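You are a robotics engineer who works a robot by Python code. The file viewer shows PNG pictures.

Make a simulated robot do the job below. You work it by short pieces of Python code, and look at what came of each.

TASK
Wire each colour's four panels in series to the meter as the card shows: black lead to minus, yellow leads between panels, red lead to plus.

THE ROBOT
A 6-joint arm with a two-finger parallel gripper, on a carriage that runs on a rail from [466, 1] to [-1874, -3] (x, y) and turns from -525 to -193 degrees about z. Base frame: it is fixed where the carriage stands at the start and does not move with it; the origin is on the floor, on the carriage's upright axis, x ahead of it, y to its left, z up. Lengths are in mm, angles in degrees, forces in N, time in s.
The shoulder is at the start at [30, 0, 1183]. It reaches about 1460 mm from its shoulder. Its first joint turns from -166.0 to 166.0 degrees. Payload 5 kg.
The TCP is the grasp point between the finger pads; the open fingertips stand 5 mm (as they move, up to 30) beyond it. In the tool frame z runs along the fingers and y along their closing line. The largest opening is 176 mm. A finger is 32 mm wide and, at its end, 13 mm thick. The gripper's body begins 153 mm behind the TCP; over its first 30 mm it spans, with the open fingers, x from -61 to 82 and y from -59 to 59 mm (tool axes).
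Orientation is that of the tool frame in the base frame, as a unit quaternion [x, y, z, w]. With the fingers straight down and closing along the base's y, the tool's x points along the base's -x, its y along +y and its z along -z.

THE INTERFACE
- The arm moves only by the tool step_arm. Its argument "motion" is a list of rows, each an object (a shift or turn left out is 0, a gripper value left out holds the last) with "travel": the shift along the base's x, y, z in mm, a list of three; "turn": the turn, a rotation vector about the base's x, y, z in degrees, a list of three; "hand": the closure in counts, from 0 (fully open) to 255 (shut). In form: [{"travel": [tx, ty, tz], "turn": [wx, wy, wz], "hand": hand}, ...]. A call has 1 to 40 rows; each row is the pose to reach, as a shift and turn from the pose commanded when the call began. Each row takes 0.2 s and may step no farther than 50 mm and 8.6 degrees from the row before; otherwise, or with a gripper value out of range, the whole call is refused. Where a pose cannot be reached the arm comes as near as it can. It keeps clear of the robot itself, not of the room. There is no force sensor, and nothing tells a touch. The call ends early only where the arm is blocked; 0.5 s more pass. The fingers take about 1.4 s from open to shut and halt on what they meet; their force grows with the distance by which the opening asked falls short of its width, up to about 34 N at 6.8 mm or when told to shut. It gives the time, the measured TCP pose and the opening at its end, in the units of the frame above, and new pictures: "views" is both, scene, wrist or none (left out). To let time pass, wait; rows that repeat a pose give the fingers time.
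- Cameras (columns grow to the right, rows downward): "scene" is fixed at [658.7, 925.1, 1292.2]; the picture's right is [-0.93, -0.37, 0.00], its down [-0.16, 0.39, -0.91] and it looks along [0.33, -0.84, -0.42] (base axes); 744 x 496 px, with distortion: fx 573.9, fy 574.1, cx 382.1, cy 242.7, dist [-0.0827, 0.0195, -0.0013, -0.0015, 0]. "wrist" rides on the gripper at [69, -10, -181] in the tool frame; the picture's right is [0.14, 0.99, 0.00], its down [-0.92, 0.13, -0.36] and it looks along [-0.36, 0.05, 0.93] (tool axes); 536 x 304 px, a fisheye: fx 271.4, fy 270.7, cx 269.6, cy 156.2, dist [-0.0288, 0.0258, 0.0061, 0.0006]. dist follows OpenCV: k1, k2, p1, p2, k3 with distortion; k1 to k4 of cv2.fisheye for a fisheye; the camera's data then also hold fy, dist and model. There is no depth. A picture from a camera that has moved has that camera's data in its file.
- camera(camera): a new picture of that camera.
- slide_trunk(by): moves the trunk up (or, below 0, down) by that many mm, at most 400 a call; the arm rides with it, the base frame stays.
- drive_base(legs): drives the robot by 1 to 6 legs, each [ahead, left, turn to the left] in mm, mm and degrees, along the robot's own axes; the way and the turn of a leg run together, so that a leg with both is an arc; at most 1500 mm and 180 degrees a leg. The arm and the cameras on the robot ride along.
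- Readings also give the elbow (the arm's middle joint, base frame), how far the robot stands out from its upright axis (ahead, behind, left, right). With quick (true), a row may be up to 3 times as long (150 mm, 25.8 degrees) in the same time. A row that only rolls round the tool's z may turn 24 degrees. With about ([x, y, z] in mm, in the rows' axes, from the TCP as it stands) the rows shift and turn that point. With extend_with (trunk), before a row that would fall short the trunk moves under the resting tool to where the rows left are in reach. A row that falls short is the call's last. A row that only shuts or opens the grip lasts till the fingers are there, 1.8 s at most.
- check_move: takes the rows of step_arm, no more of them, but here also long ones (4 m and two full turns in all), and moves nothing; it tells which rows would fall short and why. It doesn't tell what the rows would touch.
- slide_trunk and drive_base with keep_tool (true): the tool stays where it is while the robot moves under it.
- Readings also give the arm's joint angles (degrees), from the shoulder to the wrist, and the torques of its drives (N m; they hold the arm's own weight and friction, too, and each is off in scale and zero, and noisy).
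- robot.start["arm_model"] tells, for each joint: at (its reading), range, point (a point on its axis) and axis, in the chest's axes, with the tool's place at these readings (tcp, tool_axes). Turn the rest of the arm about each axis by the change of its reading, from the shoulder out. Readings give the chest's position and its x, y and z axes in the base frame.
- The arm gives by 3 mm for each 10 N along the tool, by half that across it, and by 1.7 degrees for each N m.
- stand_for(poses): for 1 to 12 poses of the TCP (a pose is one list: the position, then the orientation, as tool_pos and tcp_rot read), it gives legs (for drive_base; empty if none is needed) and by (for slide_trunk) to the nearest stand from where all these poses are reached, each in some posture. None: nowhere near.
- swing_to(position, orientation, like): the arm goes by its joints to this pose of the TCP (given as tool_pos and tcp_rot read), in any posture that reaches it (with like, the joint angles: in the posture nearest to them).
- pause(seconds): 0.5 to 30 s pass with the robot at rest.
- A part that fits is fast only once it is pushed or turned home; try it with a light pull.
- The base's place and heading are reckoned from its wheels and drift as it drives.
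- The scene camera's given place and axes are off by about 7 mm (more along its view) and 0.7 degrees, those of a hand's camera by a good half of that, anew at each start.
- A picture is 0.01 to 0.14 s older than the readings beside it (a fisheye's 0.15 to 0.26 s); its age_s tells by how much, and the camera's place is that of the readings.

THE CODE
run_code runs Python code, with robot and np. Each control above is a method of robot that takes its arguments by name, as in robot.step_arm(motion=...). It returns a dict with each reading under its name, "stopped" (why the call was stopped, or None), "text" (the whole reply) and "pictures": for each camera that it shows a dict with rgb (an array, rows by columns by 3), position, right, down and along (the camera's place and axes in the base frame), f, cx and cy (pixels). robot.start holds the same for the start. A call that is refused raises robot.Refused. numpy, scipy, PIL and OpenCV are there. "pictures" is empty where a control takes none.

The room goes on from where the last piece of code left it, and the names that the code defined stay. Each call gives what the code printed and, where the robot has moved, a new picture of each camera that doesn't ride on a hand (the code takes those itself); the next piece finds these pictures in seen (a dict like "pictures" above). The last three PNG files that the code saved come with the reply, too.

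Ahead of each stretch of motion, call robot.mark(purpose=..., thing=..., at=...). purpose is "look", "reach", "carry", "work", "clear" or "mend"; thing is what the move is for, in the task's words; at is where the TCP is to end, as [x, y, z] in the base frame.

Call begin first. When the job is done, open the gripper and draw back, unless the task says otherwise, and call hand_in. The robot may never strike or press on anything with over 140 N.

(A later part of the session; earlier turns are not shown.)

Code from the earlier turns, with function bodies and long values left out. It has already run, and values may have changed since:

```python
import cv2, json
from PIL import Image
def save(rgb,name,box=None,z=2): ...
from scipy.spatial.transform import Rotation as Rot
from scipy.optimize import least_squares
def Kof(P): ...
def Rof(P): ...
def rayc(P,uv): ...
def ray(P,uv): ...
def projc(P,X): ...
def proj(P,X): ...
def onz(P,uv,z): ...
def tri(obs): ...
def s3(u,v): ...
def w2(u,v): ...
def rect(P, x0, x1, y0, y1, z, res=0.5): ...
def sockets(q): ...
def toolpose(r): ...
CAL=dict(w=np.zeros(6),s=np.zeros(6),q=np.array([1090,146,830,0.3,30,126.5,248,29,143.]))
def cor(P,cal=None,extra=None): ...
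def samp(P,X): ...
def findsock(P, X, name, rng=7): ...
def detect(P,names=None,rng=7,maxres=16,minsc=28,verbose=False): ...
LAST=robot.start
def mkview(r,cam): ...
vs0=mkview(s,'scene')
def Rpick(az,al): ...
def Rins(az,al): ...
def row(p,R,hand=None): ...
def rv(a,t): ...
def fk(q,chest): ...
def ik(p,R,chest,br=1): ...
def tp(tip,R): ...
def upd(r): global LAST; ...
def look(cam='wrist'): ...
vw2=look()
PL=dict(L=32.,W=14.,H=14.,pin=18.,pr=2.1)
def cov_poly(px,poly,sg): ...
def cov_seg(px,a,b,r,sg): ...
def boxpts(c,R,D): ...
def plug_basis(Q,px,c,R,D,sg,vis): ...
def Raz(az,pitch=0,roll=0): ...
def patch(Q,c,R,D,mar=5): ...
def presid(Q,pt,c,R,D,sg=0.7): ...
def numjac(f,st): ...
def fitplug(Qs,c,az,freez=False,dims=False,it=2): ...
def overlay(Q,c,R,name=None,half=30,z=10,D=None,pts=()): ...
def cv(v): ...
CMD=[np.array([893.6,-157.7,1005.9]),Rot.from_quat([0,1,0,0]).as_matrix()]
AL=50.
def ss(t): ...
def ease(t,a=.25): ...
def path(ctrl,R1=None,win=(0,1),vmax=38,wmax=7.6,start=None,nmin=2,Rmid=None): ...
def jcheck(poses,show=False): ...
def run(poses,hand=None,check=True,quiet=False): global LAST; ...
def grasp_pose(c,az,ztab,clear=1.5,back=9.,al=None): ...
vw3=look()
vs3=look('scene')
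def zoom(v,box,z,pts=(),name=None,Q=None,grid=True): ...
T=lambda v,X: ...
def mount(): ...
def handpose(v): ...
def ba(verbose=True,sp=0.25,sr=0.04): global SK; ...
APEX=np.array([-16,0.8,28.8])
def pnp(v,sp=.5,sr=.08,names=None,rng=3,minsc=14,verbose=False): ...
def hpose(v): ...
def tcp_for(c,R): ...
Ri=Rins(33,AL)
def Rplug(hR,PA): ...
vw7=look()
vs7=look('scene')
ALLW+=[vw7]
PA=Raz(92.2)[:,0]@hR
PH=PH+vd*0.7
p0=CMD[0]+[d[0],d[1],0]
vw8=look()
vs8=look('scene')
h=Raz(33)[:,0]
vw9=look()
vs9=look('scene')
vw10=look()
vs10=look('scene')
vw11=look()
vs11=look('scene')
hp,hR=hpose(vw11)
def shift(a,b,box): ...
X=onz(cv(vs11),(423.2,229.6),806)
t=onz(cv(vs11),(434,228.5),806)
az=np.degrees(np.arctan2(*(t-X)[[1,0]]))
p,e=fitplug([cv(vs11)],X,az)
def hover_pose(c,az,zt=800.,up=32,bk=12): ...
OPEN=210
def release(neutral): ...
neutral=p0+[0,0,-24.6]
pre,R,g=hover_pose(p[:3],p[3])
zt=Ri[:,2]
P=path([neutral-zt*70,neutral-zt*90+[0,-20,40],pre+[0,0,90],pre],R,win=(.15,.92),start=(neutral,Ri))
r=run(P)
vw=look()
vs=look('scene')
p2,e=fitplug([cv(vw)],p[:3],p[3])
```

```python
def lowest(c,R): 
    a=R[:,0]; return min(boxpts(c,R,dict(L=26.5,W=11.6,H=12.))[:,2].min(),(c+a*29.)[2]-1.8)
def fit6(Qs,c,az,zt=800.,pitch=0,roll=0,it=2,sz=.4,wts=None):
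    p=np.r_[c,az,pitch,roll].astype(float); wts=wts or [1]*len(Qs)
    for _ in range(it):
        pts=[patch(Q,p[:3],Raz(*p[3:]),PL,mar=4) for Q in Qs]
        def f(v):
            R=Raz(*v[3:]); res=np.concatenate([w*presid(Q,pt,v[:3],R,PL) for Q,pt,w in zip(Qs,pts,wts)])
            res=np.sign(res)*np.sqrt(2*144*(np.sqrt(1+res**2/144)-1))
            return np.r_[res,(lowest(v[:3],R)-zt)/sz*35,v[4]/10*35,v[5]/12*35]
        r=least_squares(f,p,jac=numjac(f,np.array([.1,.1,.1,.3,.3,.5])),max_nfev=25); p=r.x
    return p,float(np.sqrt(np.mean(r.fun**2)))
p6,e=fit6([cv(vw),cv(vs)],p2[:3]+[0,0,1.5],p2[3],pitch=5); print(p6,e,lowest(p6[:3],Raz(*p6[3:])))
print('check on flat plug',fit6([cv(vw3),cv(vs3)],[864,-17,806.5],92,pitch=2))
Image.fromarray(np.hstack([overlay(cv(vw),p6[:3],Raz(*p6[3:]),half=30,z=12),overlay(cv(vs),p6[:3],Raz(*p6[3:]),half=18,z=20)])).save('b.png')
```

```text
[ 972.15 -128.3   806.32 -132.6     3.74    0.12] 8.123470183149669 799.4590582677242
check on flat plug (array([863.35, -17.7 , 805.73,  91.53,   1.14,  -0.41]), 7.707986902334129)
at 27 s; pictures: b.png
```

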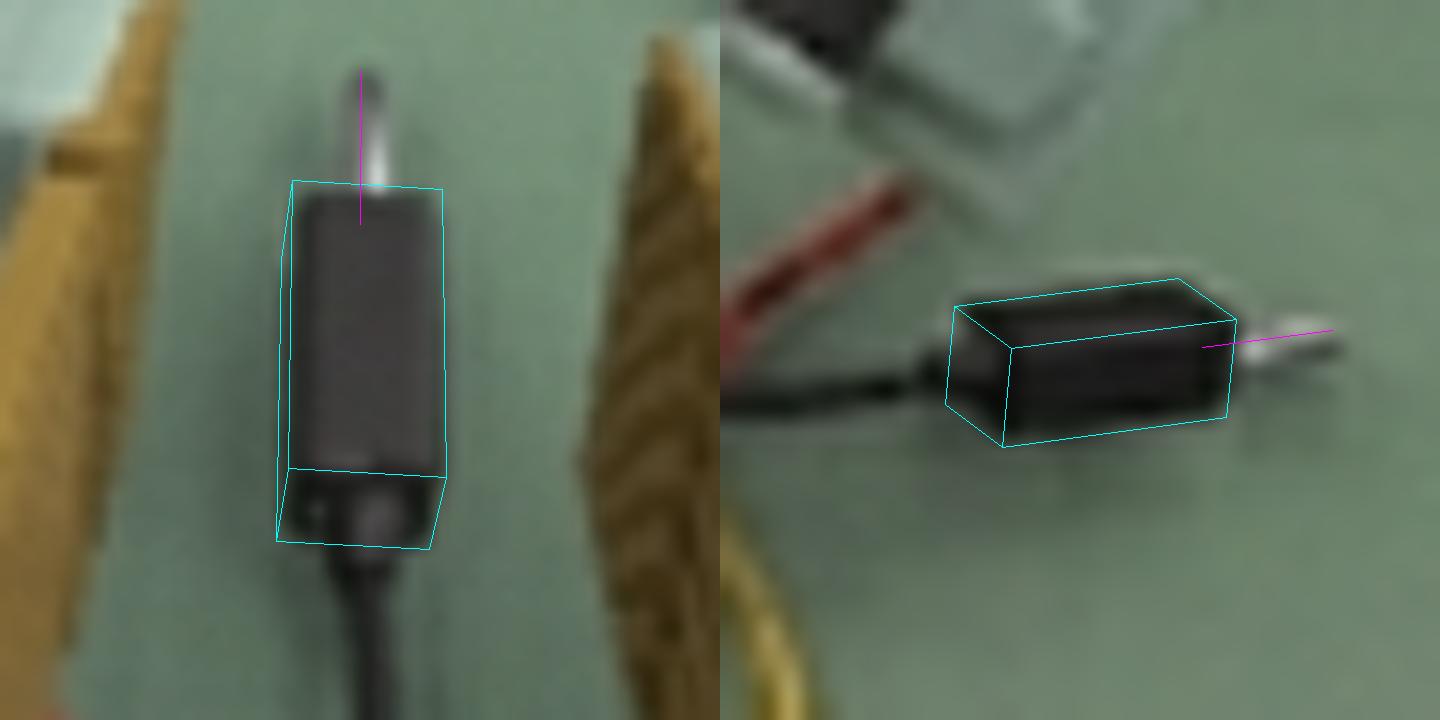

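```python
ZT=float(CAL['q'][2]-30.1); APEX=np.array([-16,1.1,29.4])
def pick(p6,v,zt=None,back=9.8,al=None):
    """go down from the hover (wrist view v) and grip; sets PH, PA"""
    global PH,PA,vg,vgs
    zt=ZT if zt is None else zt; al=al or AL
    c=p6[:3]; Rp=Raz(p6[3],p6[4]); R=Rpick(p6[3],al-p6[4])
    ap=c-Rp[:,0]*back-Rp[:,2]*4.8; ap[2]=max(ap[2],zt+1.2)
    off=hpose(v)[0]-CMD[0]; g=ap-R@APEX-off*0.8
    run(path([g+[0,0,14],g],R,vmax=16),quiet=True)
    r=run([(g,R)],255); vg=look(); vgs=look('scene'); pnp(vg); ALLW.append(vg)
    hp,hR=hpose(vg)
    if len(vg['obs'])<4: hp=(hp+g+off)/2; hR=R
    PH=(c-hp)@hR; PH[1]=1.2; PA=Rp[:,0]@hR; PA[1]=0; PA/=np.linalg.norm(PA)
    print('PH',PH,'alpha',np.degrees(np.arctan2(PA[2],PA[0])).round(1),'n',len(vg['obs']),'off',off,hpose(vg)[0]-g)
    return r
def Rins2(h): return Rins(h,np.degrees(np.arctan2(PA[2],PA[0])))
p6[4]-=.7
robot.mark(purpose='reach',thing='black lead, second plug',at=g.tolist())
pick(p6,vw)
hp,hR=hpose(vg); Image.fromarray(np.hstack([overlay(cv(vg),hp+hR@PH,Rplug(hR,PA),half=30,z=12),overlay(cv(vgs),hp+hR@PH,Rplug(hR,PA),half=18,z=20)])).save('b.png')
assert 10.5<LAST['grip_width']<13.5
Ri=Rins2(37); hov=SK['GM-']+[0,0,38]
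c0=CMD[0]+CMD[1]@PH
P=path([CMD[0]+[0,0,90],tcp_for([930,20,940],Ri),tcp_for([990,130,930],Ri),tcp_for(hov+[0,0,40],Ri),tcp_for(hov,Ri)],Ri,win=(.08,.85),wmax=6.5); print(jcheck(P,True))
for q,Rq in P: print(q+Rq@PH,end=';')
robot.mark(purpose='carry',thing='black lead plug to meter green minus',at=P[-1][0].tolist())
r=run(P); vw=look(); vs=look('scene'); ALLW.append(vw); pnp(vw,verbose=True)
hp,hR=hpose(vw); c=hp+hR@PH; Rp=Rplug(hR,PA); print('tip-sock',c+Rp[:,0]*29.5-SK['GM-'],Rp[:,0])
Image.fromarray(np.hstack([overlay(cv(vs),c,Rp,half=22,z=18,pts=[SK['GM-']]),overlay(cv(vw),c,Rp,half=44,z=9,pts=[SK['GM-']])])).save('c.png'); save(vw['rgb'],'a.png',None,2.5)
```

```text
t 28.9 pos [987.0, -112.8, 835.0] err [0.98 1.09 0.03] [-0.08 -0.13 -0.02] w 11.9 stop None
PH [-6.11  1.2  33.8 ] alpha 50.0 n 0 off [ 1.12  0.02 -1.45] [-0.28  0.66 -0.77]
rows 18 min [  -4.89   34.97   66.    -30.3    20.58 -133.65] max [  2.07  63.8  112.28 100.96  89.73 -30.91] step [ 0.96  4.21  4.36 25.64  6.74 25.05]
True
[ 970.92 -127.66  816.76];[ 966.64 -119.84  843.19];[959.09 -96.83 869.42];[956.05 -76.27 881.2 ];[955.23 -57.41 888.71];[955.9  -37.61 894.88];[958.28 -17.42 899.81];[962.51   2.63 903.61];[968.59  22.09 906.38];[976.47  40.53 908.22];[985.96  57.59 909.22];[996.84  72.97 909.46];[1008.78   86.46  909.01];[1021.39   97.89  907.93];[1035.28  107.84  905.81];[1058.5   118.79  896.88];[1077.16  121.93  876.78];[1079.04  121.87  867.67];t 33.2 pos [1059.3, 104.6, 889.2] err [ 0.62 -0.42 -0.43] [ 0.19 -0.17  0.16] w 11.9 stop None
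pnp 11 [-1.27  1.03 -1.59 -0.03  0.08  0.09] rms 0.12
tip-sock [-0.01 -1.49  9.48] [-0.  0. -1.]
at 33 s; pictures: scene, b.png, c.png, a.png
```

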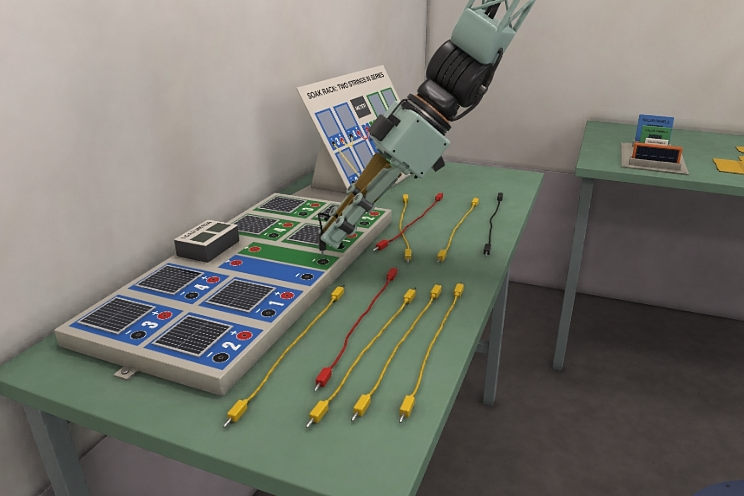

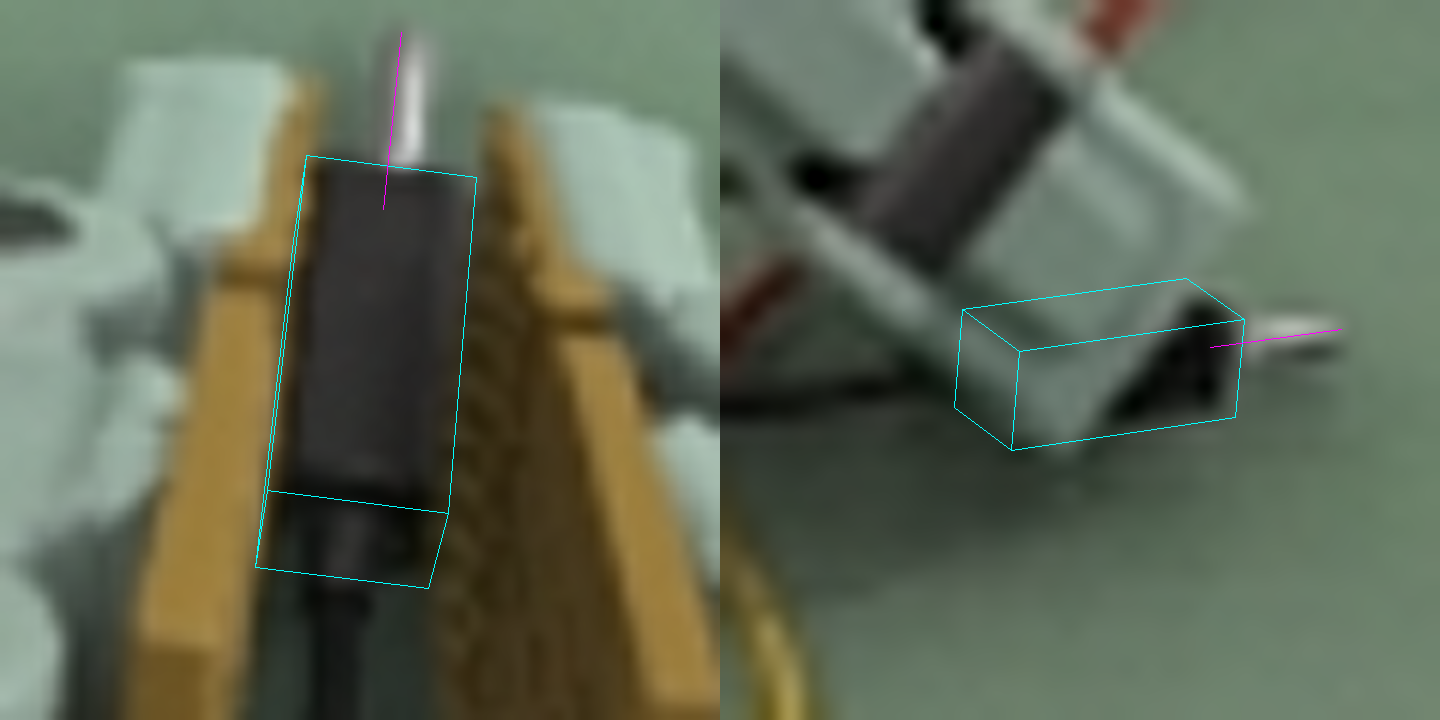

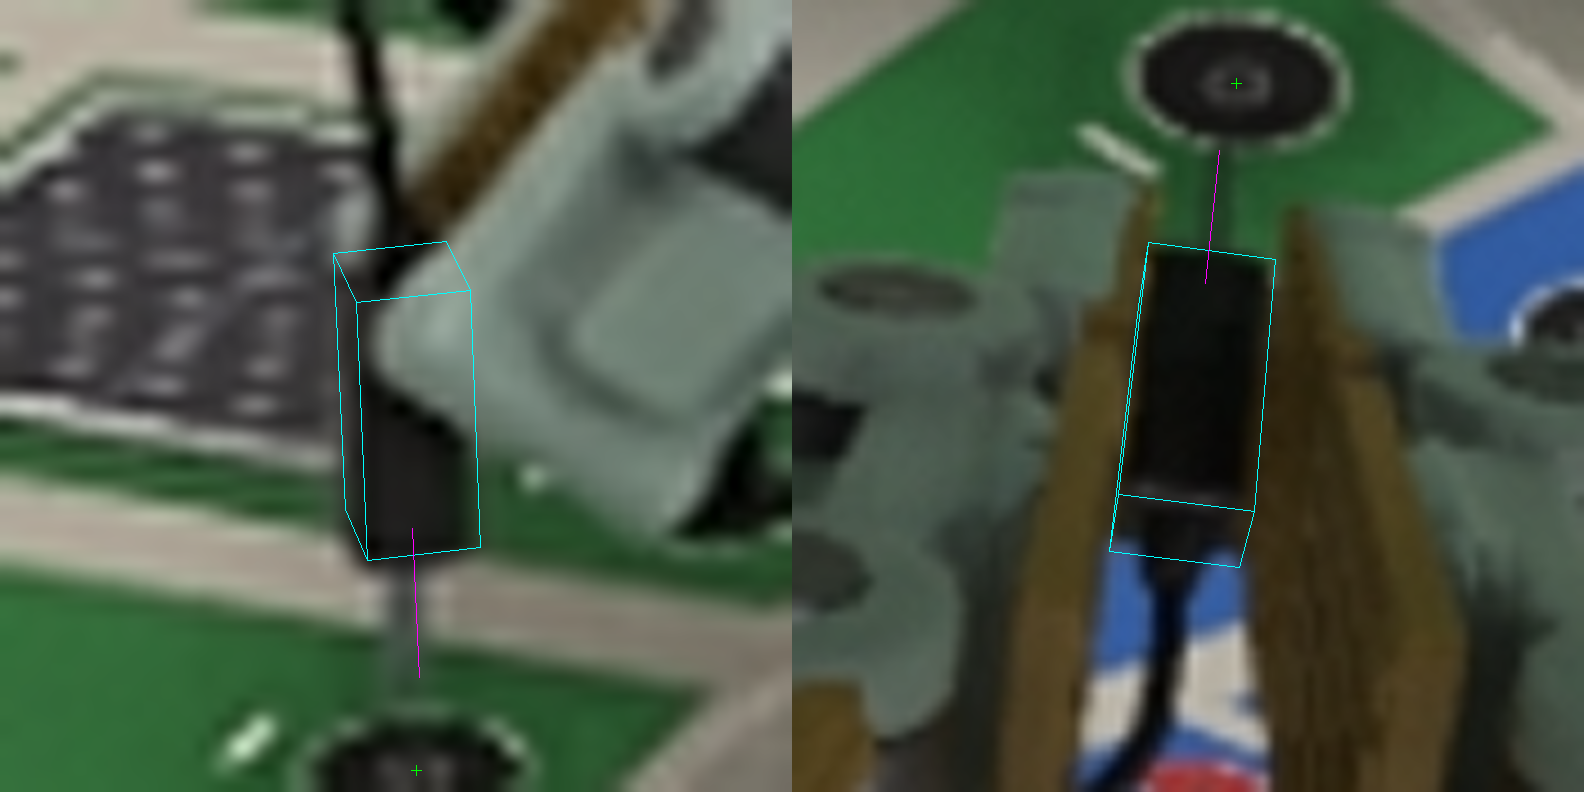

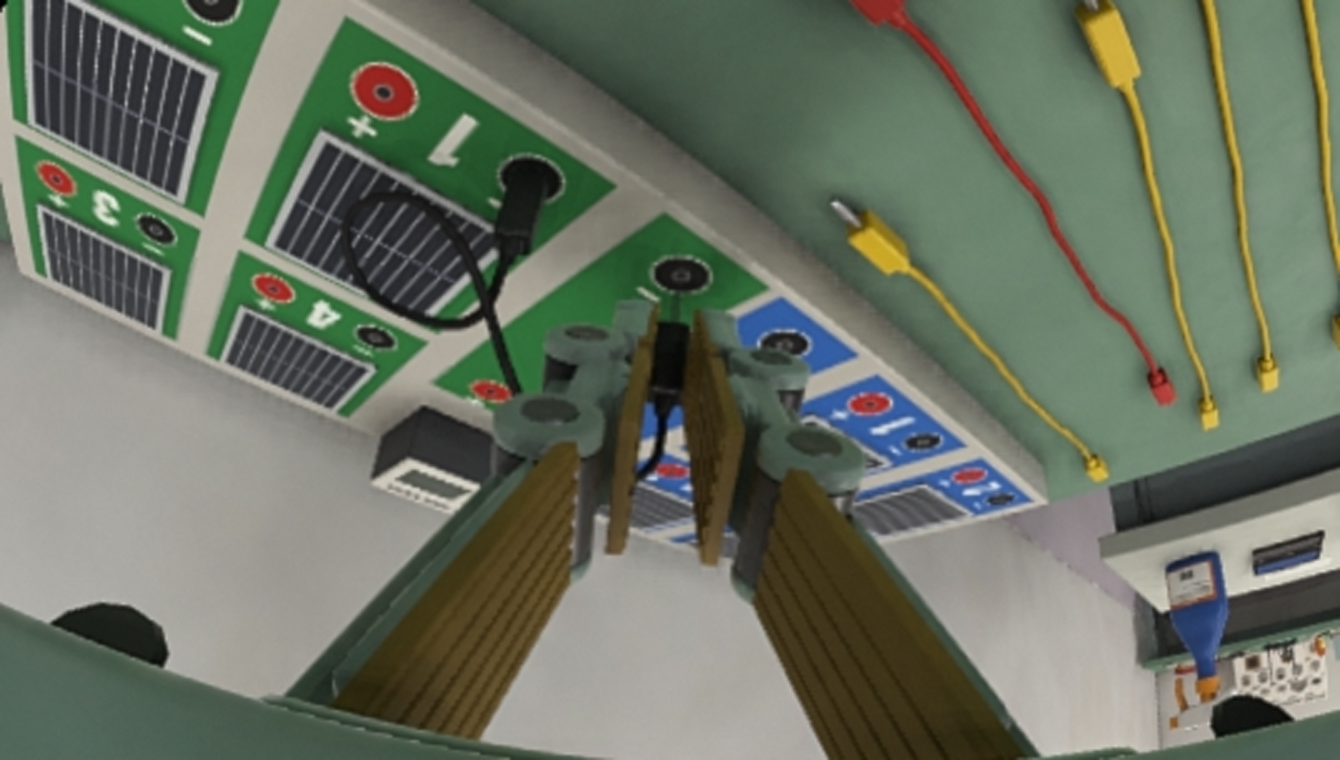

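```python
def fingermask(Q,hp,hR,grow=1):
    m=np.zeros(Q['rgb'].shape[:2],np.uint8)
    for sgn in (-1,1):
        B=np.array([(a,1.2+sgn*b,z) for a in(-16.5,16.5) for b in(6,18) for z in(-30,29.6)])
        cv2.fillConvexPoly(m,cv2.convexHull(np.round(proj(Q,hp+B@hR.T)*16).astype(np.int32)),1,8,4)
    return 1-cv2.dilate(m,np.ones((2*grow+1,)*2,np.uint8))
def inhand(vw,vs,bgv,sg=.6):
    Q=cv(vs); hp,hR=hpose(vw); Q['mask']=fingermask(Q,hp,hR); n=np.array([-PA[2],0,PA[0]])
    def pose(v):
        pa=PA*np.cos(np.radians(v[2]))+n*np.sin(np.radians(v[2])); fr=PH+PA*13.5+n*v[0]+PA*v[1]; return fr-pa*13.5,pa
    v0=np.zeros(3); c=hp+hR@PH; px,I,vis=patch(Q,c,Rplug(hR,PA),PL,mar=5); B=bgv['rgb'][px[:,1].astype(int),px[:,0].astype(int)].astype(float)
    def f(v):
        ph,pa=pose(v); A=plug_basis(Q,px,hp+hR@ph,Rplug(hR,pa),dict(PL,H=11.6,W=11.6),sg,vis); k=len(vis); bg=A[:,k+2]; m=px-px.mean(0); out=[]
        for ch in range(3):
            M=np.c_[A[:,:k+1],bg*B[:,ch]/100,bg*B[:,ch]*m[:,0]/1000,bg*B[:,ch]*m[:,1]/1000]; co=np.linalg.solve(M.T@M+1e-4*np.eye(M.shape[1]),M.T@I[:,ch]); out.append(M@co-I[:,ch])
        res=np.concatenate(out); res=np.sign(res)*np.sqrt(2*64*(np.sqrt(1+res**2/64)-1))
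        return np.r_[res,v/[1.5,1.5,2.]*20]
    r=least_squares(f,v0,jac=numjac(f,np.array([.1,.1,.3]))); ph,pa=pose(r.x)
    sd=np.sqrt(np.diag(np.linalg.inv(r.jac.T@r.jac)))*15
    print('in-hand shift (h, axis, pitch)',r.x,'sd',sd,'rms',np.sqrt(np.mean(r.fun**2)).round(1),'npx',len(px)); return ph,pa
PHb,PAb=PH.copy(),PA.copy()
PH,PA=np.array([-6.84,1.24,32.05]),np.array([np.cos(np.radians(50)),0,np.sin(np.radians(50))]); print('first plug:',inhand(vw7,vs7,vs0))
PH,PA=PHb,PAb; ph,pa=inhand(vw,vs,vs0); print(ph,pa)
c=hp+hR@ph; Rp=Rplug(hR,pa); print('tip-sock',c+Rp[:,0]*29.5-SK['GM-'],Rp[:,0])
Image.fromarray(np.hstack([overlay(cv(vs),c,Rp,half=22,z=18,pts=[SK['GM-']]),overlay(cv(vw),c,Rp,half=44,z=9,pts=[SK['GM-']])])).save('c.png')
```

```text
in-hand shift (h, axis, pitch) [0.54 1.18 1.42] sd [0.11 0.28 0.7 ] rms 6.6 npx 137
first plug: (array([-6.24,  1.24, 33.09]), array([0.62, 0.  , 0.78]))
in-hand shift (h, axis, pitch) [1.07 1.39 0.47] sd [0.1  0.14 0.67] rms 4.9 npx 165
[-5.96  1.2  35.48] [0.64 0.   0.77]
tip-sock [ 0.95 -0.76  8.09] [ 0.01  0.01 -1.  ]
at 33 s; pictures: c.png
```

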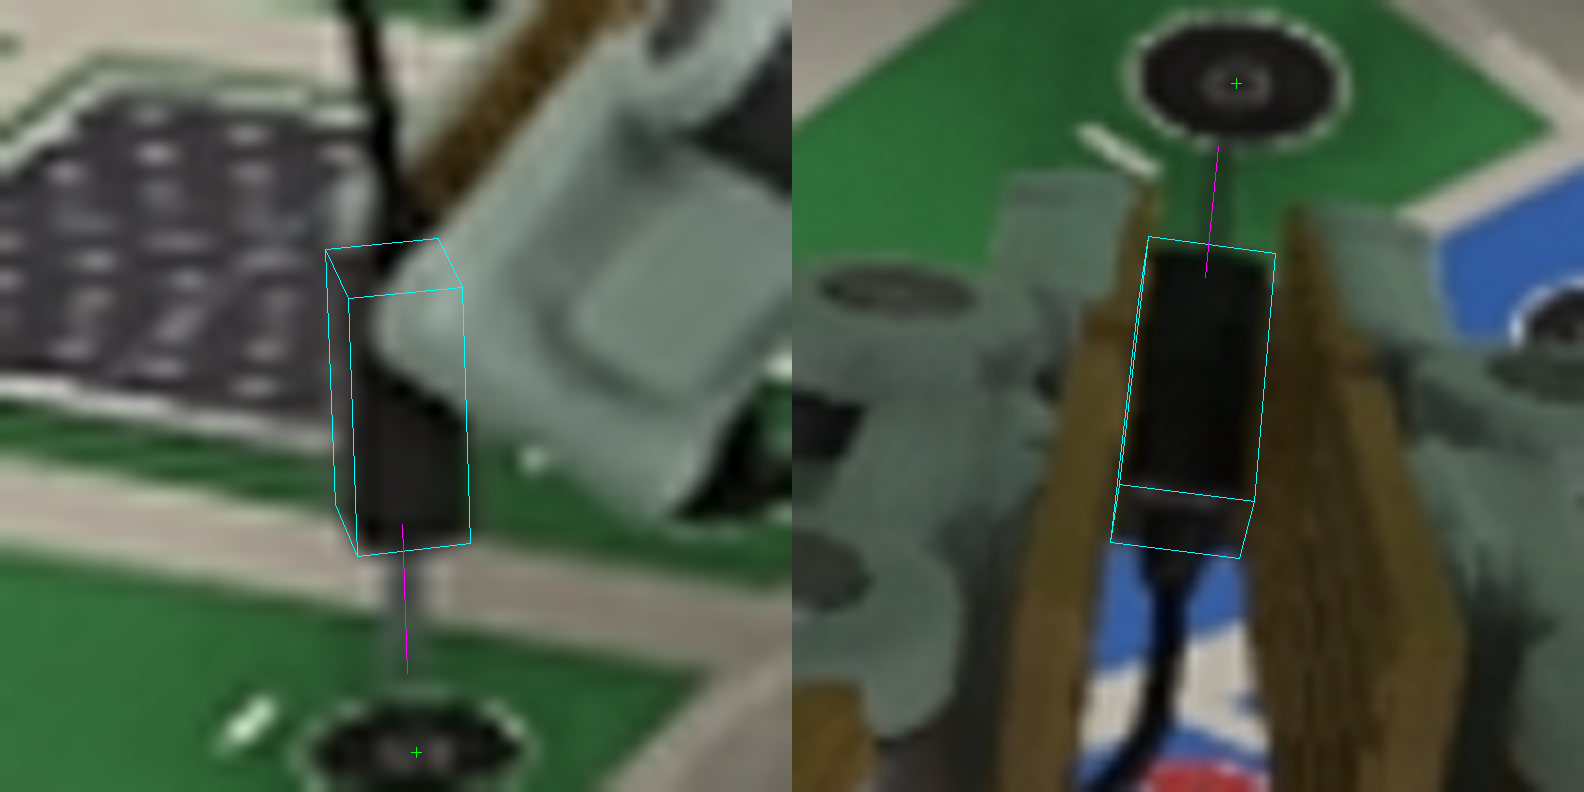

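```python
def face(v,name):
    hp,hR=hpose(v); return hp+hR@(PH+PA*13.5)-SK[name]
def insert(name,vw,what,over=6.):
    global neutral,vi,vis_
    hp,hR=hpose(vw); R=CMD[1].copy(); h=R[:,2]*[1,1,0]; h/=np.linalg.norm(h)
    tip=hp+hR@(PH+PA*27); fh=face(vw,name)[2]; d=SK[name]-tip
    p0=CMD[0]+[d[0],d[1],0]; neutral=p0-[0,0,fh]; e0=np.array(LAST['tool_pos'])-CMD[0]; e0=(e0+hp-CMD[0])/2; T0=np.array(LAST['joint torques'])
    robot.mark(purpose='work',thing=what,at=neutral.tolist())
    r=run([(p0-[0,0,z],R) for z in np.linspace(0,fh-9,5)[1:]],quiet=True); e=np.array(r['tool_pos'])-CMD[0]-e0; print('corr',d[:2],'entered: give',e)
    if e[2]>4: raise RuntimeError('pin did not enter')
    r=run([(neutral+[0,0,z]+h*k,R) for z,k in ((4,.1),(-.5,.3),(-over*.7,.8),(-over,1.2))],quiet=True); e=np.array(r['tool_pos'])-CMD[0]-e0; zp=r['tool_pos'][2]; a=look('scene')
    print('pressed: give',e,'dT2',round(r['joint torques'][1]-T0[1],1))
    if not(over-2<e[2]<over+2.2): raise RuntimeError('unexpected depth')
    r=run([(neutral+[0,0,z]+h*k,R) for z,k in ((-1.5,.2),(2.,-.4))],quiet=True); e=np.array(r['tool_pos'])-CMD[0]-e0
    vis_=look('scene'); vi=look(); pnp(vi,sp=1); ALLW.append(vi)
    u=np.round(proj(cv(a),CMD[0]+R@[0,0,5])[0]).astype(int); sh=shift(a,vis_,(u[0]-8,u[1]-8,u[0]+8,u[1]+8))
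    print('pulled: give',e,'rise',round(r['tool_pos'][2]-zp,1),'px',sh,'face',face(vi,name),'dT2',round(r['joint torques'][1]-T0[1],1),'t',r['time_s'])
def show_ins(name):
    u=np.round(proj(cv(vis_),SK[name])[0]).astype(int)
    Image.fromarray(np.hstack([zoom(vis_,(u[0]-20,u[1]-30,u[0]+24,u[1]+10),15),zoom(vi,(240,110,300,170),10)])).save('b.png')
PH,PA=ph,pa; PH[1]=1.45
insert('GM-',vw,'black lead plug into meter green minus'); show_ins('GM-'); save(vis_['rgb'],'a.png',(200,150,520,430),4)
```

```text
corr [-0.78  0.58] entered: give [ 0.18  0.04 -0.49]
pressed: give [-0.77  0.62  6.11] dT2 12.4
pulled: give [ 0.3   1.88 -1.89] rise 0.0 px [-0.24  0.17] face [ 0.29  0.55 -0.35] dT2 -5.3 t 36.1
at 36 s; pictures: scene, b.png, a.png
```

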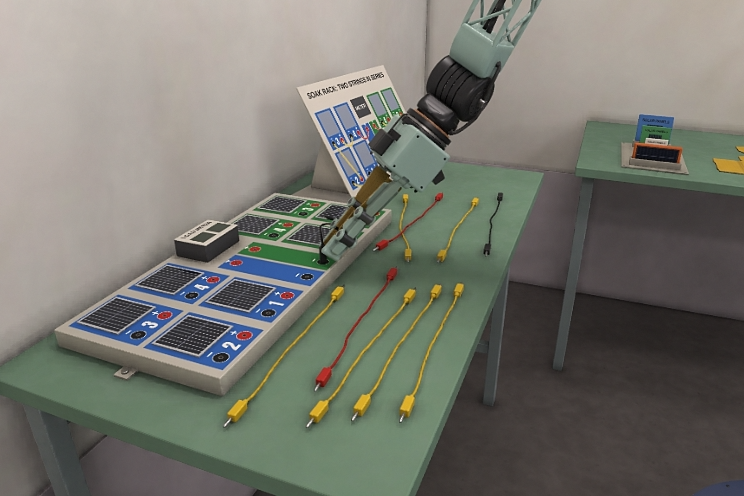

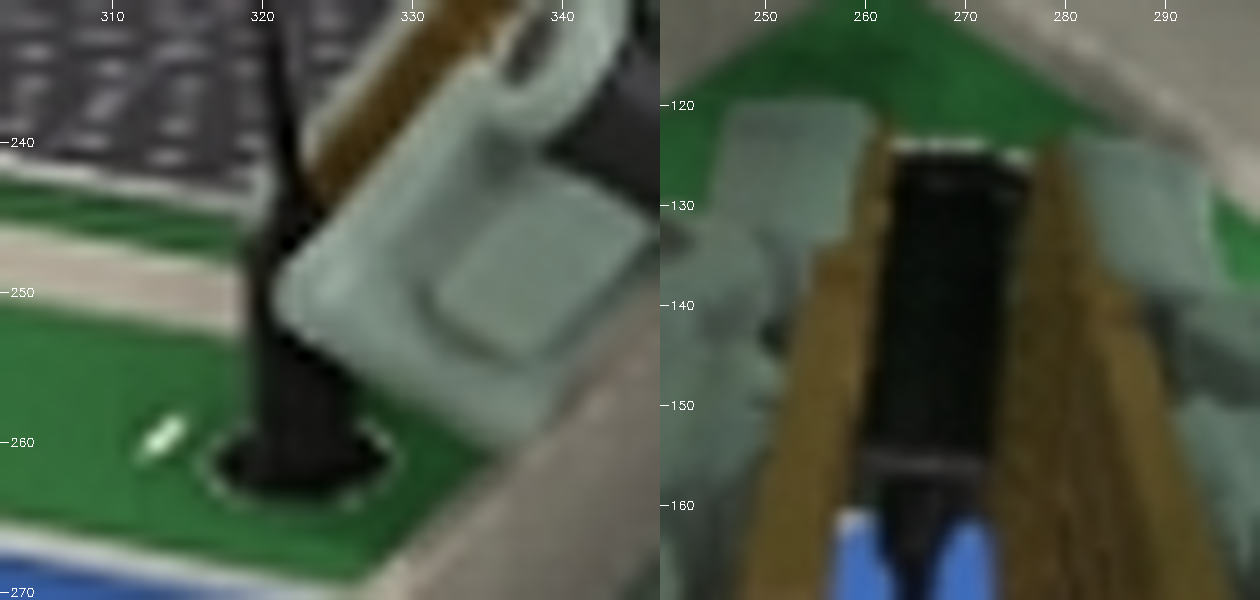

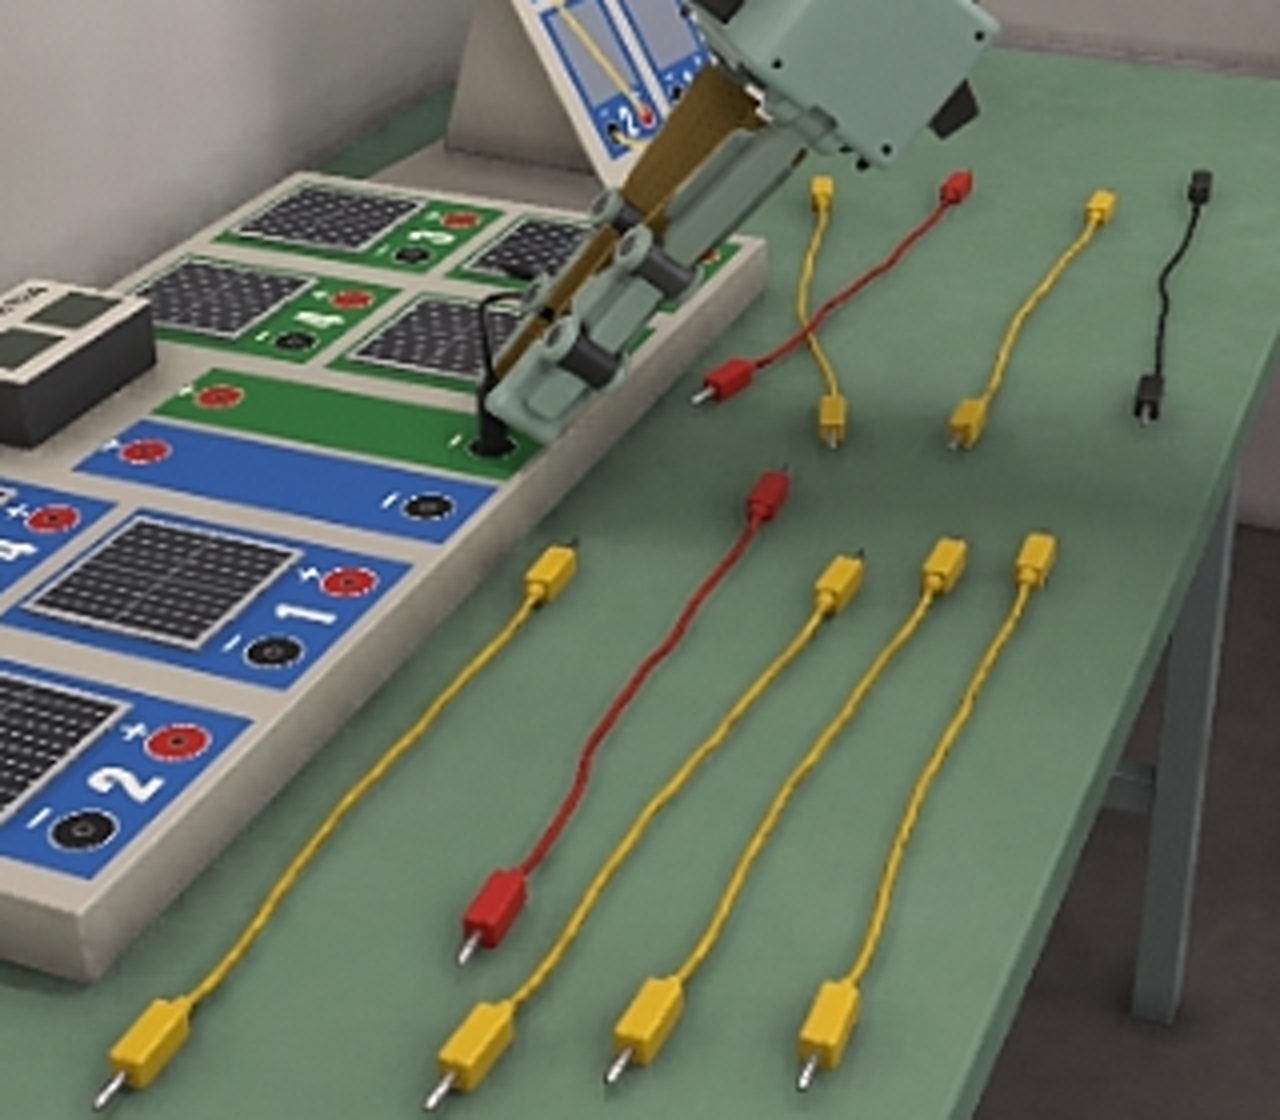

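```python
def leave_to(c,az,what,left,zt=None,pitch=0,lift=50,mid=None,back=70,go=True,Rmid=None):
    global vw,vs
    Ri=CMD[1].copy(); zt_=Ri[:,2]; zt=ZT if zt is None else zt
    R=Rpick(az,AL-pitch); d=Raz(az)[:,0]; g=np.array([c[0],c[1],zt+1.2])-d*9.8-R@APEX; pre=g+[0,0,30]-d*10
    ctrl=[neutral-zt_*back+[0,0,5],neutral-zt_*(back+15)+[0,0,lift]]+([] if mid is None else [np.array(mid,float)])+[pre+[0,0,85]-d*15,pre]
    P=path(ctrl,R,win=(.15,.92),start=(neutral,Ri),wmax=7,Rmid=Rmid); ok=jcheck(P,True)
    if not go:
        for q,Rq in P: print(q+Rq@APEX,end=';')
        return P
    assert ok
    robot.mark(purpose='clear',thing=left,at=(neutral-zt_*50).tolist()); release(neutral)
    robot.mark(purpose='reach',thing=what,at=g.tolist())
    run(P); vw=look(); vs=look('scene'); ALLW.append(vw); pnp(vw,verbose=True)
def show_pick(p6,vsx=None):
    save(vw['rgb'],'a.png',None,2.2); Image.fromarray(np.hstack([overlay(cv(vw),p6[:3],Raz(*p6[3:]),half=30,z=9),overlay(cv(vsx or vs),p6[:3],Raz(*p6[3:]),half=18,z=15)])).save('b.png')
pY,e=fitplug([cv(vs0),cv(vw2)],np.array([904,-28,805.7]),91.4); print(pY,e)
leave_to(pY[:3],pY[3],'yellow lead plug','black lead plug in meter green minus')
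p6,e=fit6([cv(vw),cv(vs0)],pY[:3],pY[3],zt=ZT); print(p6,e); show_pick(p6,vs0)
```

```text
[903.87 -26.62 805.7   90.81  27.    12.    11.    16.  ] 9.15029052432462
rows 25 min [   1.8    36.75   96.34   41.36   24.07 -141.5 ] max [ 22.83  50.82 112.43 108.4   68.22  32.59] step [ 1.55  2.31  1.43 10.04  3.22 16.09]
t 42.3 pos [904.1, -58.1, 861.2] err [ 0.88  0.57 -0.73] [0.01 0.1  0.13] w 30.8 stop None
pnp 14 [-0.15  0.43 -0.08  0.09  0.    0.06] rms 0.05
[903.93 -26.81 805.46  91.18   0.74  -1.25] 8.918115903122084
at 42 s; pictures: scene, a.png, b.png
```

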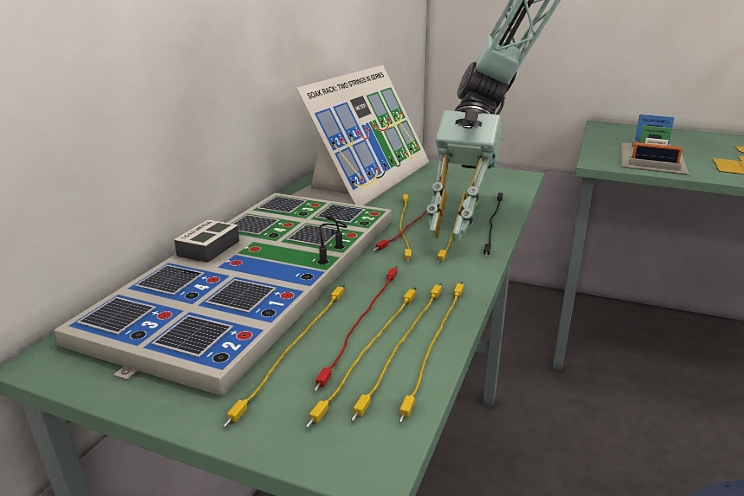

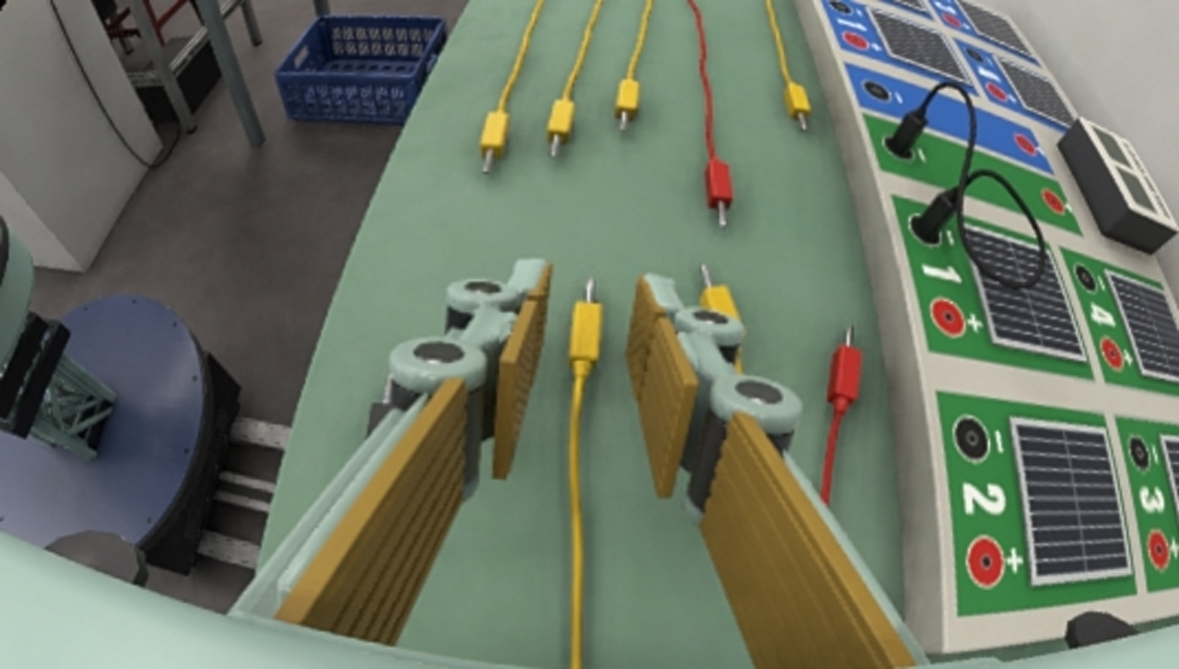

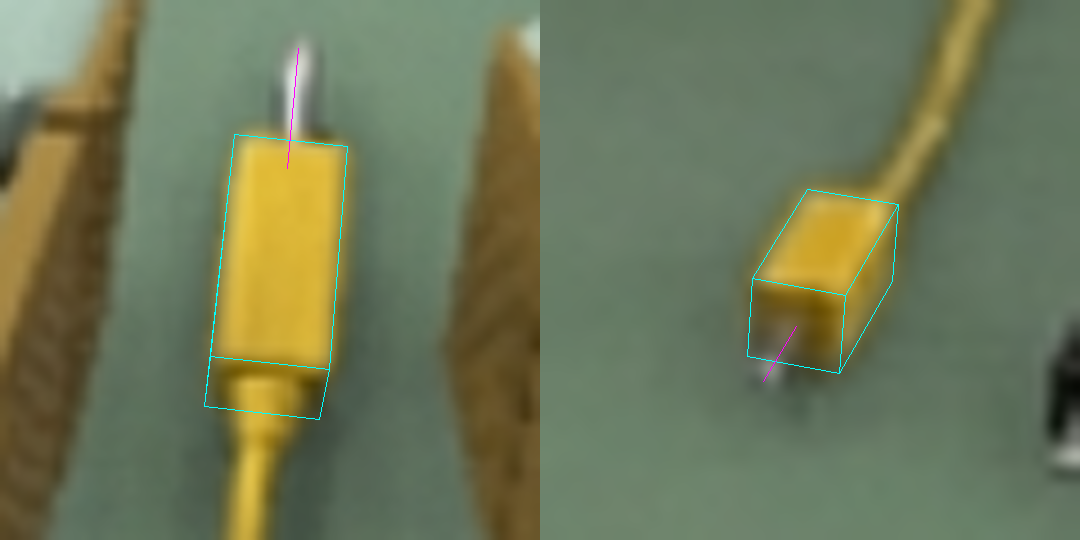

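```python
def carry(name,h,mids,what,win=(.1,.85),up=90,go=True,wmax=7,vmax=34,drop=40,Rmid=None):
    global vw,vs
    assert 10.5<LAST['grip_width']<13.5
    Ri=Rins2(h); hov=SK[name]+[0,0,38]
    P=path([CMD[0]+[0,0,up]]+[tcp_for(m,Ri) for m in mids]+[tcp_for(hov+[0,0,drop],Ri),tcp_for(hov,Ri)],Ri,win=win,wmax=wmax,vmax=vmax,Rmid=Rmid); ok=jcheck(P,True)
    if not go:
        for q,Rq in P: print((q+Rq@PH).round(),end=';')
        return P
    assert ok
    robot.mark(purpose='carry',thing=what,at=P[-1][0].tolist()); run(P); measure(name)
def measure(name,bg=None):
    global vw,vs,ph,pa
    vw=look(); vs=look('scene'); ALLW.append(vw); pnp(vw,sp=.8,sr=.1,verbose=True); PH[1]=1.45
    ph,pa=inhand(vw,vs,bg or BG); hp,hR=hpose(vw); c=hp+hR@ph; Rp=Rplug(hR,pa); print('tip-sock',c+Rp[:,0]*29.5-SK[name],Rp[:,0],'hand-cmd',hp-CMD[0])
    Image.fromarray(np.hstack([overlay(cv(vs),c,Rp,half=22,z=15,pts=[SK[name]]),overlay(cv(vw),c,Rp,half=33,z=10,pts=[SK[name]])])).save('c.png'); save(vw['rgb'],'a.png',None,2.2)
BG=vs; p6[4]=0
pick(p6,vw)
carry('G1+',30,[[905,40,1060],[1000,40,1000]],'yellow lead plug to green panel 1 plus',up=130)
```

```text
t 44.3 pos [904.6, -48.1, 832.4] err [ 0.99  0.44 -0.06] [0.16 0.04 0.09] w 12.0 stop None
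PH [-6.67  1.2  33.59] alpha 50.2 n 11 off [-0.4  -0.39 -0.66] [-0.27  0.18 -0.38]
rows 26 min [   8.26   31.29   98.6    37.48   22.94 -134.12] max [ 22.05  53.   113.09 100.53  68.1   32.63] step [ 1.27  3.02  1.26 11.78  3.59 18.42]
t 50.1 pos [1056.9, -13.1, 889.4] err [0.21 2.45 0.18] [-0.01  0.22 -0.15] w 12.0 stop None
pnp 9 [-1.02 -0.65 -0.26 -0.13 -0.04  0.1 ] rms 0.06
in-hand shift (h, axis, pitch) [ 0.77 -0.64 -2.19] sd [0.13 0.26 0.68] rms 5.1 npx 127
tip-sock [-0.31 -0.64  8.6 ] [-0.04 -0.02 -1.  ] hand-cmd [-0.26 -0.8  -0.49]
at 50 s; pictures: scene, c.png, a.png
```

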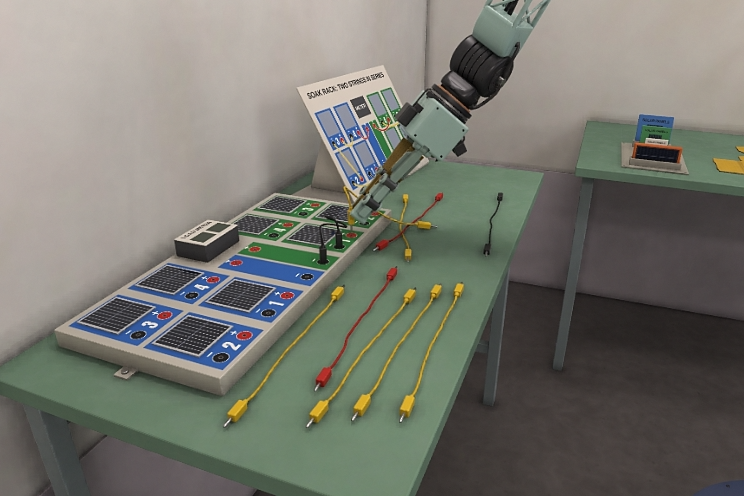

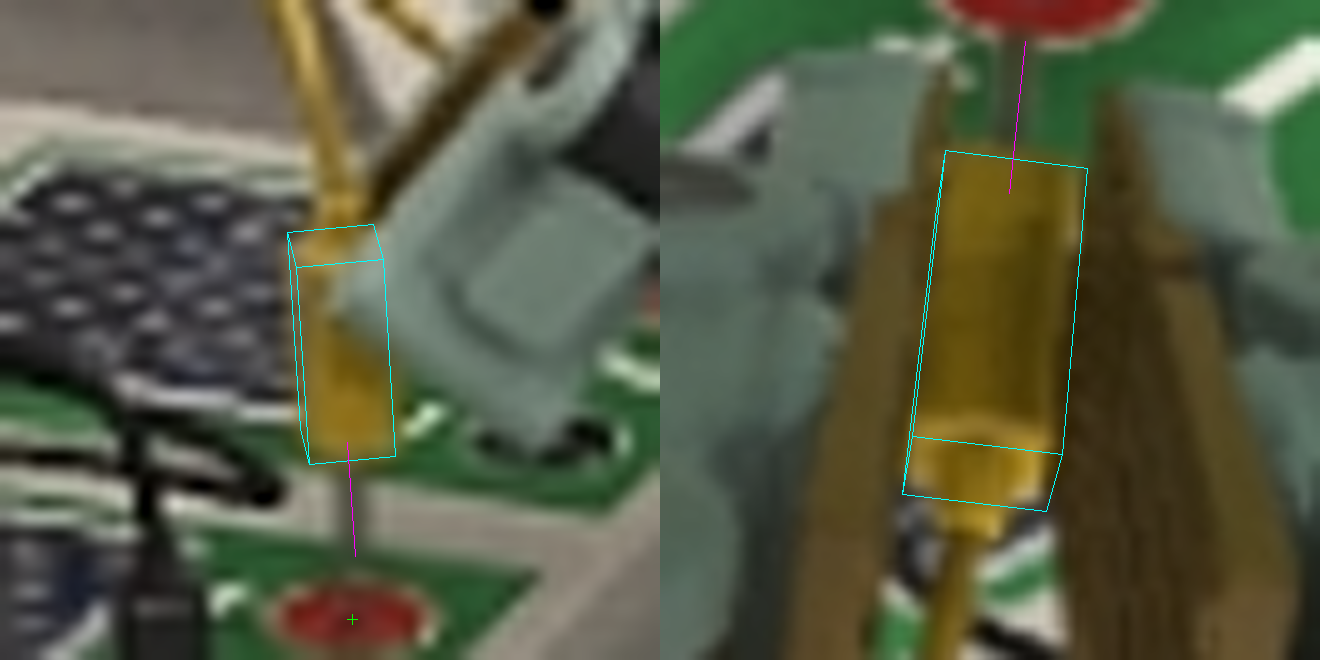

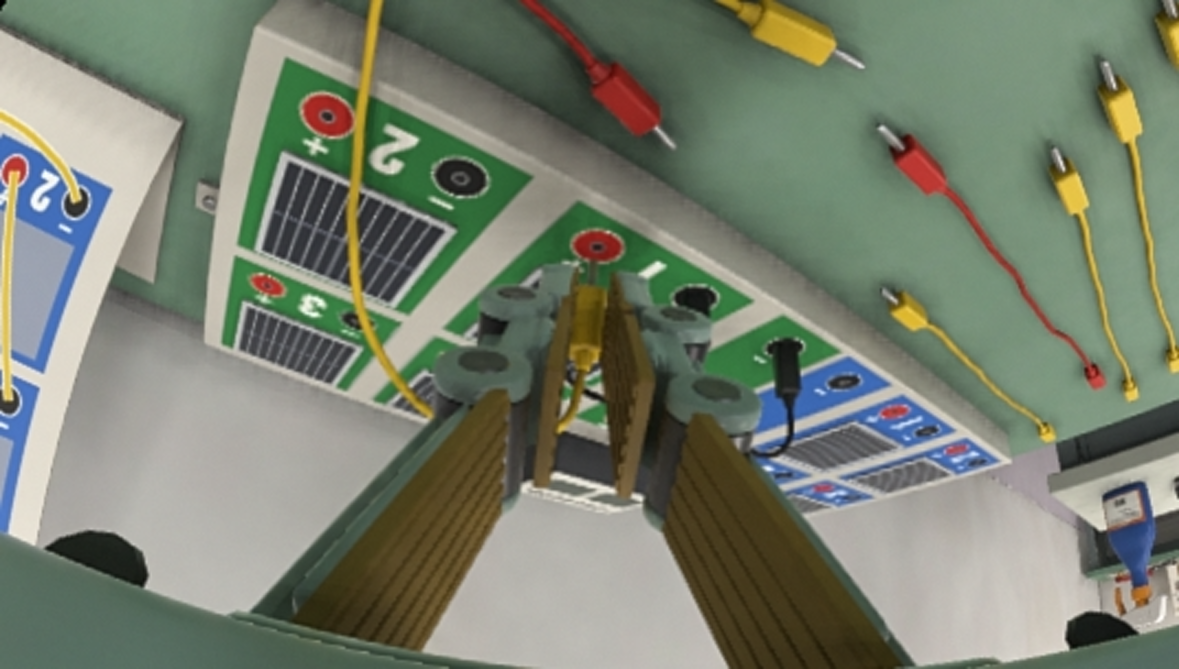

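```python
n_=np.array([-PA[2],0,PA[0]]); PH=PH+n_*0.65+PA*1.1; PH[1]=1.15
insert('G1+',vw,'yellow lead plug into green panel 1 plus'); show_ins('G1+'); zoom(vis_,(330,180,470,280),9,name='a.png')
_pick=pick
def pick(p6,v,**k):
    global PH
    r=_pick(p6,v,**k); PH=PH+np.array([-PA[2],0,PA[0]])*0.75+PA*1.2; PH[1]=1.3; return r
def inhand(vw,vs,bgv,sg=.7):
    Q=cv(vs); hp,hR=hpose(vw); Q['mask']=fingermask(Q,hp,hR); n=np.array([-PA[2],0,PA[0]]); LUM=np.array([.3,.59,.11])
    def pose(v):
        pa=PA*np.cos(np.radians(v[2]))+n*np.sin(np.radians(v[2])); fr=PH+PA*13.5+n*v[0]+PA*v[1]; return fr-pa*13.5,pa
    c=hp+hR@PH; px,I,vis=patch(Q,c,Rplug(hR,PA),PL,mar=5); B=bgv['rgb'][px[:,1].astype(int),px[:,0].astype(int)].astype(float)
    def f(v):
        ph,pa=pose(v); out=[]
        for vec,s_,w_ in ((LUM,.55,1.5),(np.array([1,0,0])-LUM,1.1,.8),(np.array([0,0,1])-LUM,1.1,.8)):
            A=plug_basis(Q,px,hp+hR@ph,Rplug(hR,pa),dict(PL,H=11.6,W=11.6),s_,vis); k=len(vis); bg=A[:,k+2]; m=px-px.mean(0); b=B@vec; y=I@vec
            M=np.c_[A[:,:k+1],bg*b/100,bg*b*m[:,0]/1000,bg*b*m[:,1]/1000]; co=np.linalg.solve(M.T@M+1e-4*np.eye(M.shape[1]),M.T@y); out.append(w_*(M@co-y))
        res=np.concatenate(out); res=np.sign(res)*np.sqrt(2*64*(np.sqrt(1+res**2/64)-1))
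        return np.r_[res,v/[1.,.5,.9]*20]
    r=least_squares(f,np.zeros(3),jac=numjac(f,np.array([.1,.1,.3]))); ph,pa=pose(r.x)
    print('in-hand shift (h, axis, pitch)',r.x,'rms',np.sqrt(np.mean(r.fun**2)).round(1),'npx',len(px)); return ph,pa
inhand(vw,vs,BG)
def locate(v,uc,ut,z=None):
    z=z or ZT+6; X=onz(cv(v),uc,z); t=onz(cv(v),ut,z); az=np.degrees(np.arctan2(*(t-X)[[1,0]]))
    p,e=fitplug([cv(v)],X,az); print('guess',X,az,'fit',p[:4],e); return p
pY=locate(vis_,(424.5,225.5),(436,228))
```

```text
corr [-0.28  0.66] entered: give [ 0.51 -0.44  1.48]
pressed: give [-1.53 -1.64  5.18] dT2 11.4
pulled: give [ 0.26 -0.64 -2.42] rise 0.4 px [-0.15 -0.1 ] face [ 0.19  0.38 -0.61] dT2 -6.6 t 53.0
in-hand shift (h, axis, pitch) [ 0.03 -0.8  -1.1 ] rms 4.7 npx 151
guess [ 976.3  -151.99  805.57] 171.6560754263721 fit [ 977.8  -157.83  805.57  172.18] 12.485368980197942
at 53 s; pictures: scene, b.png, a.png
```

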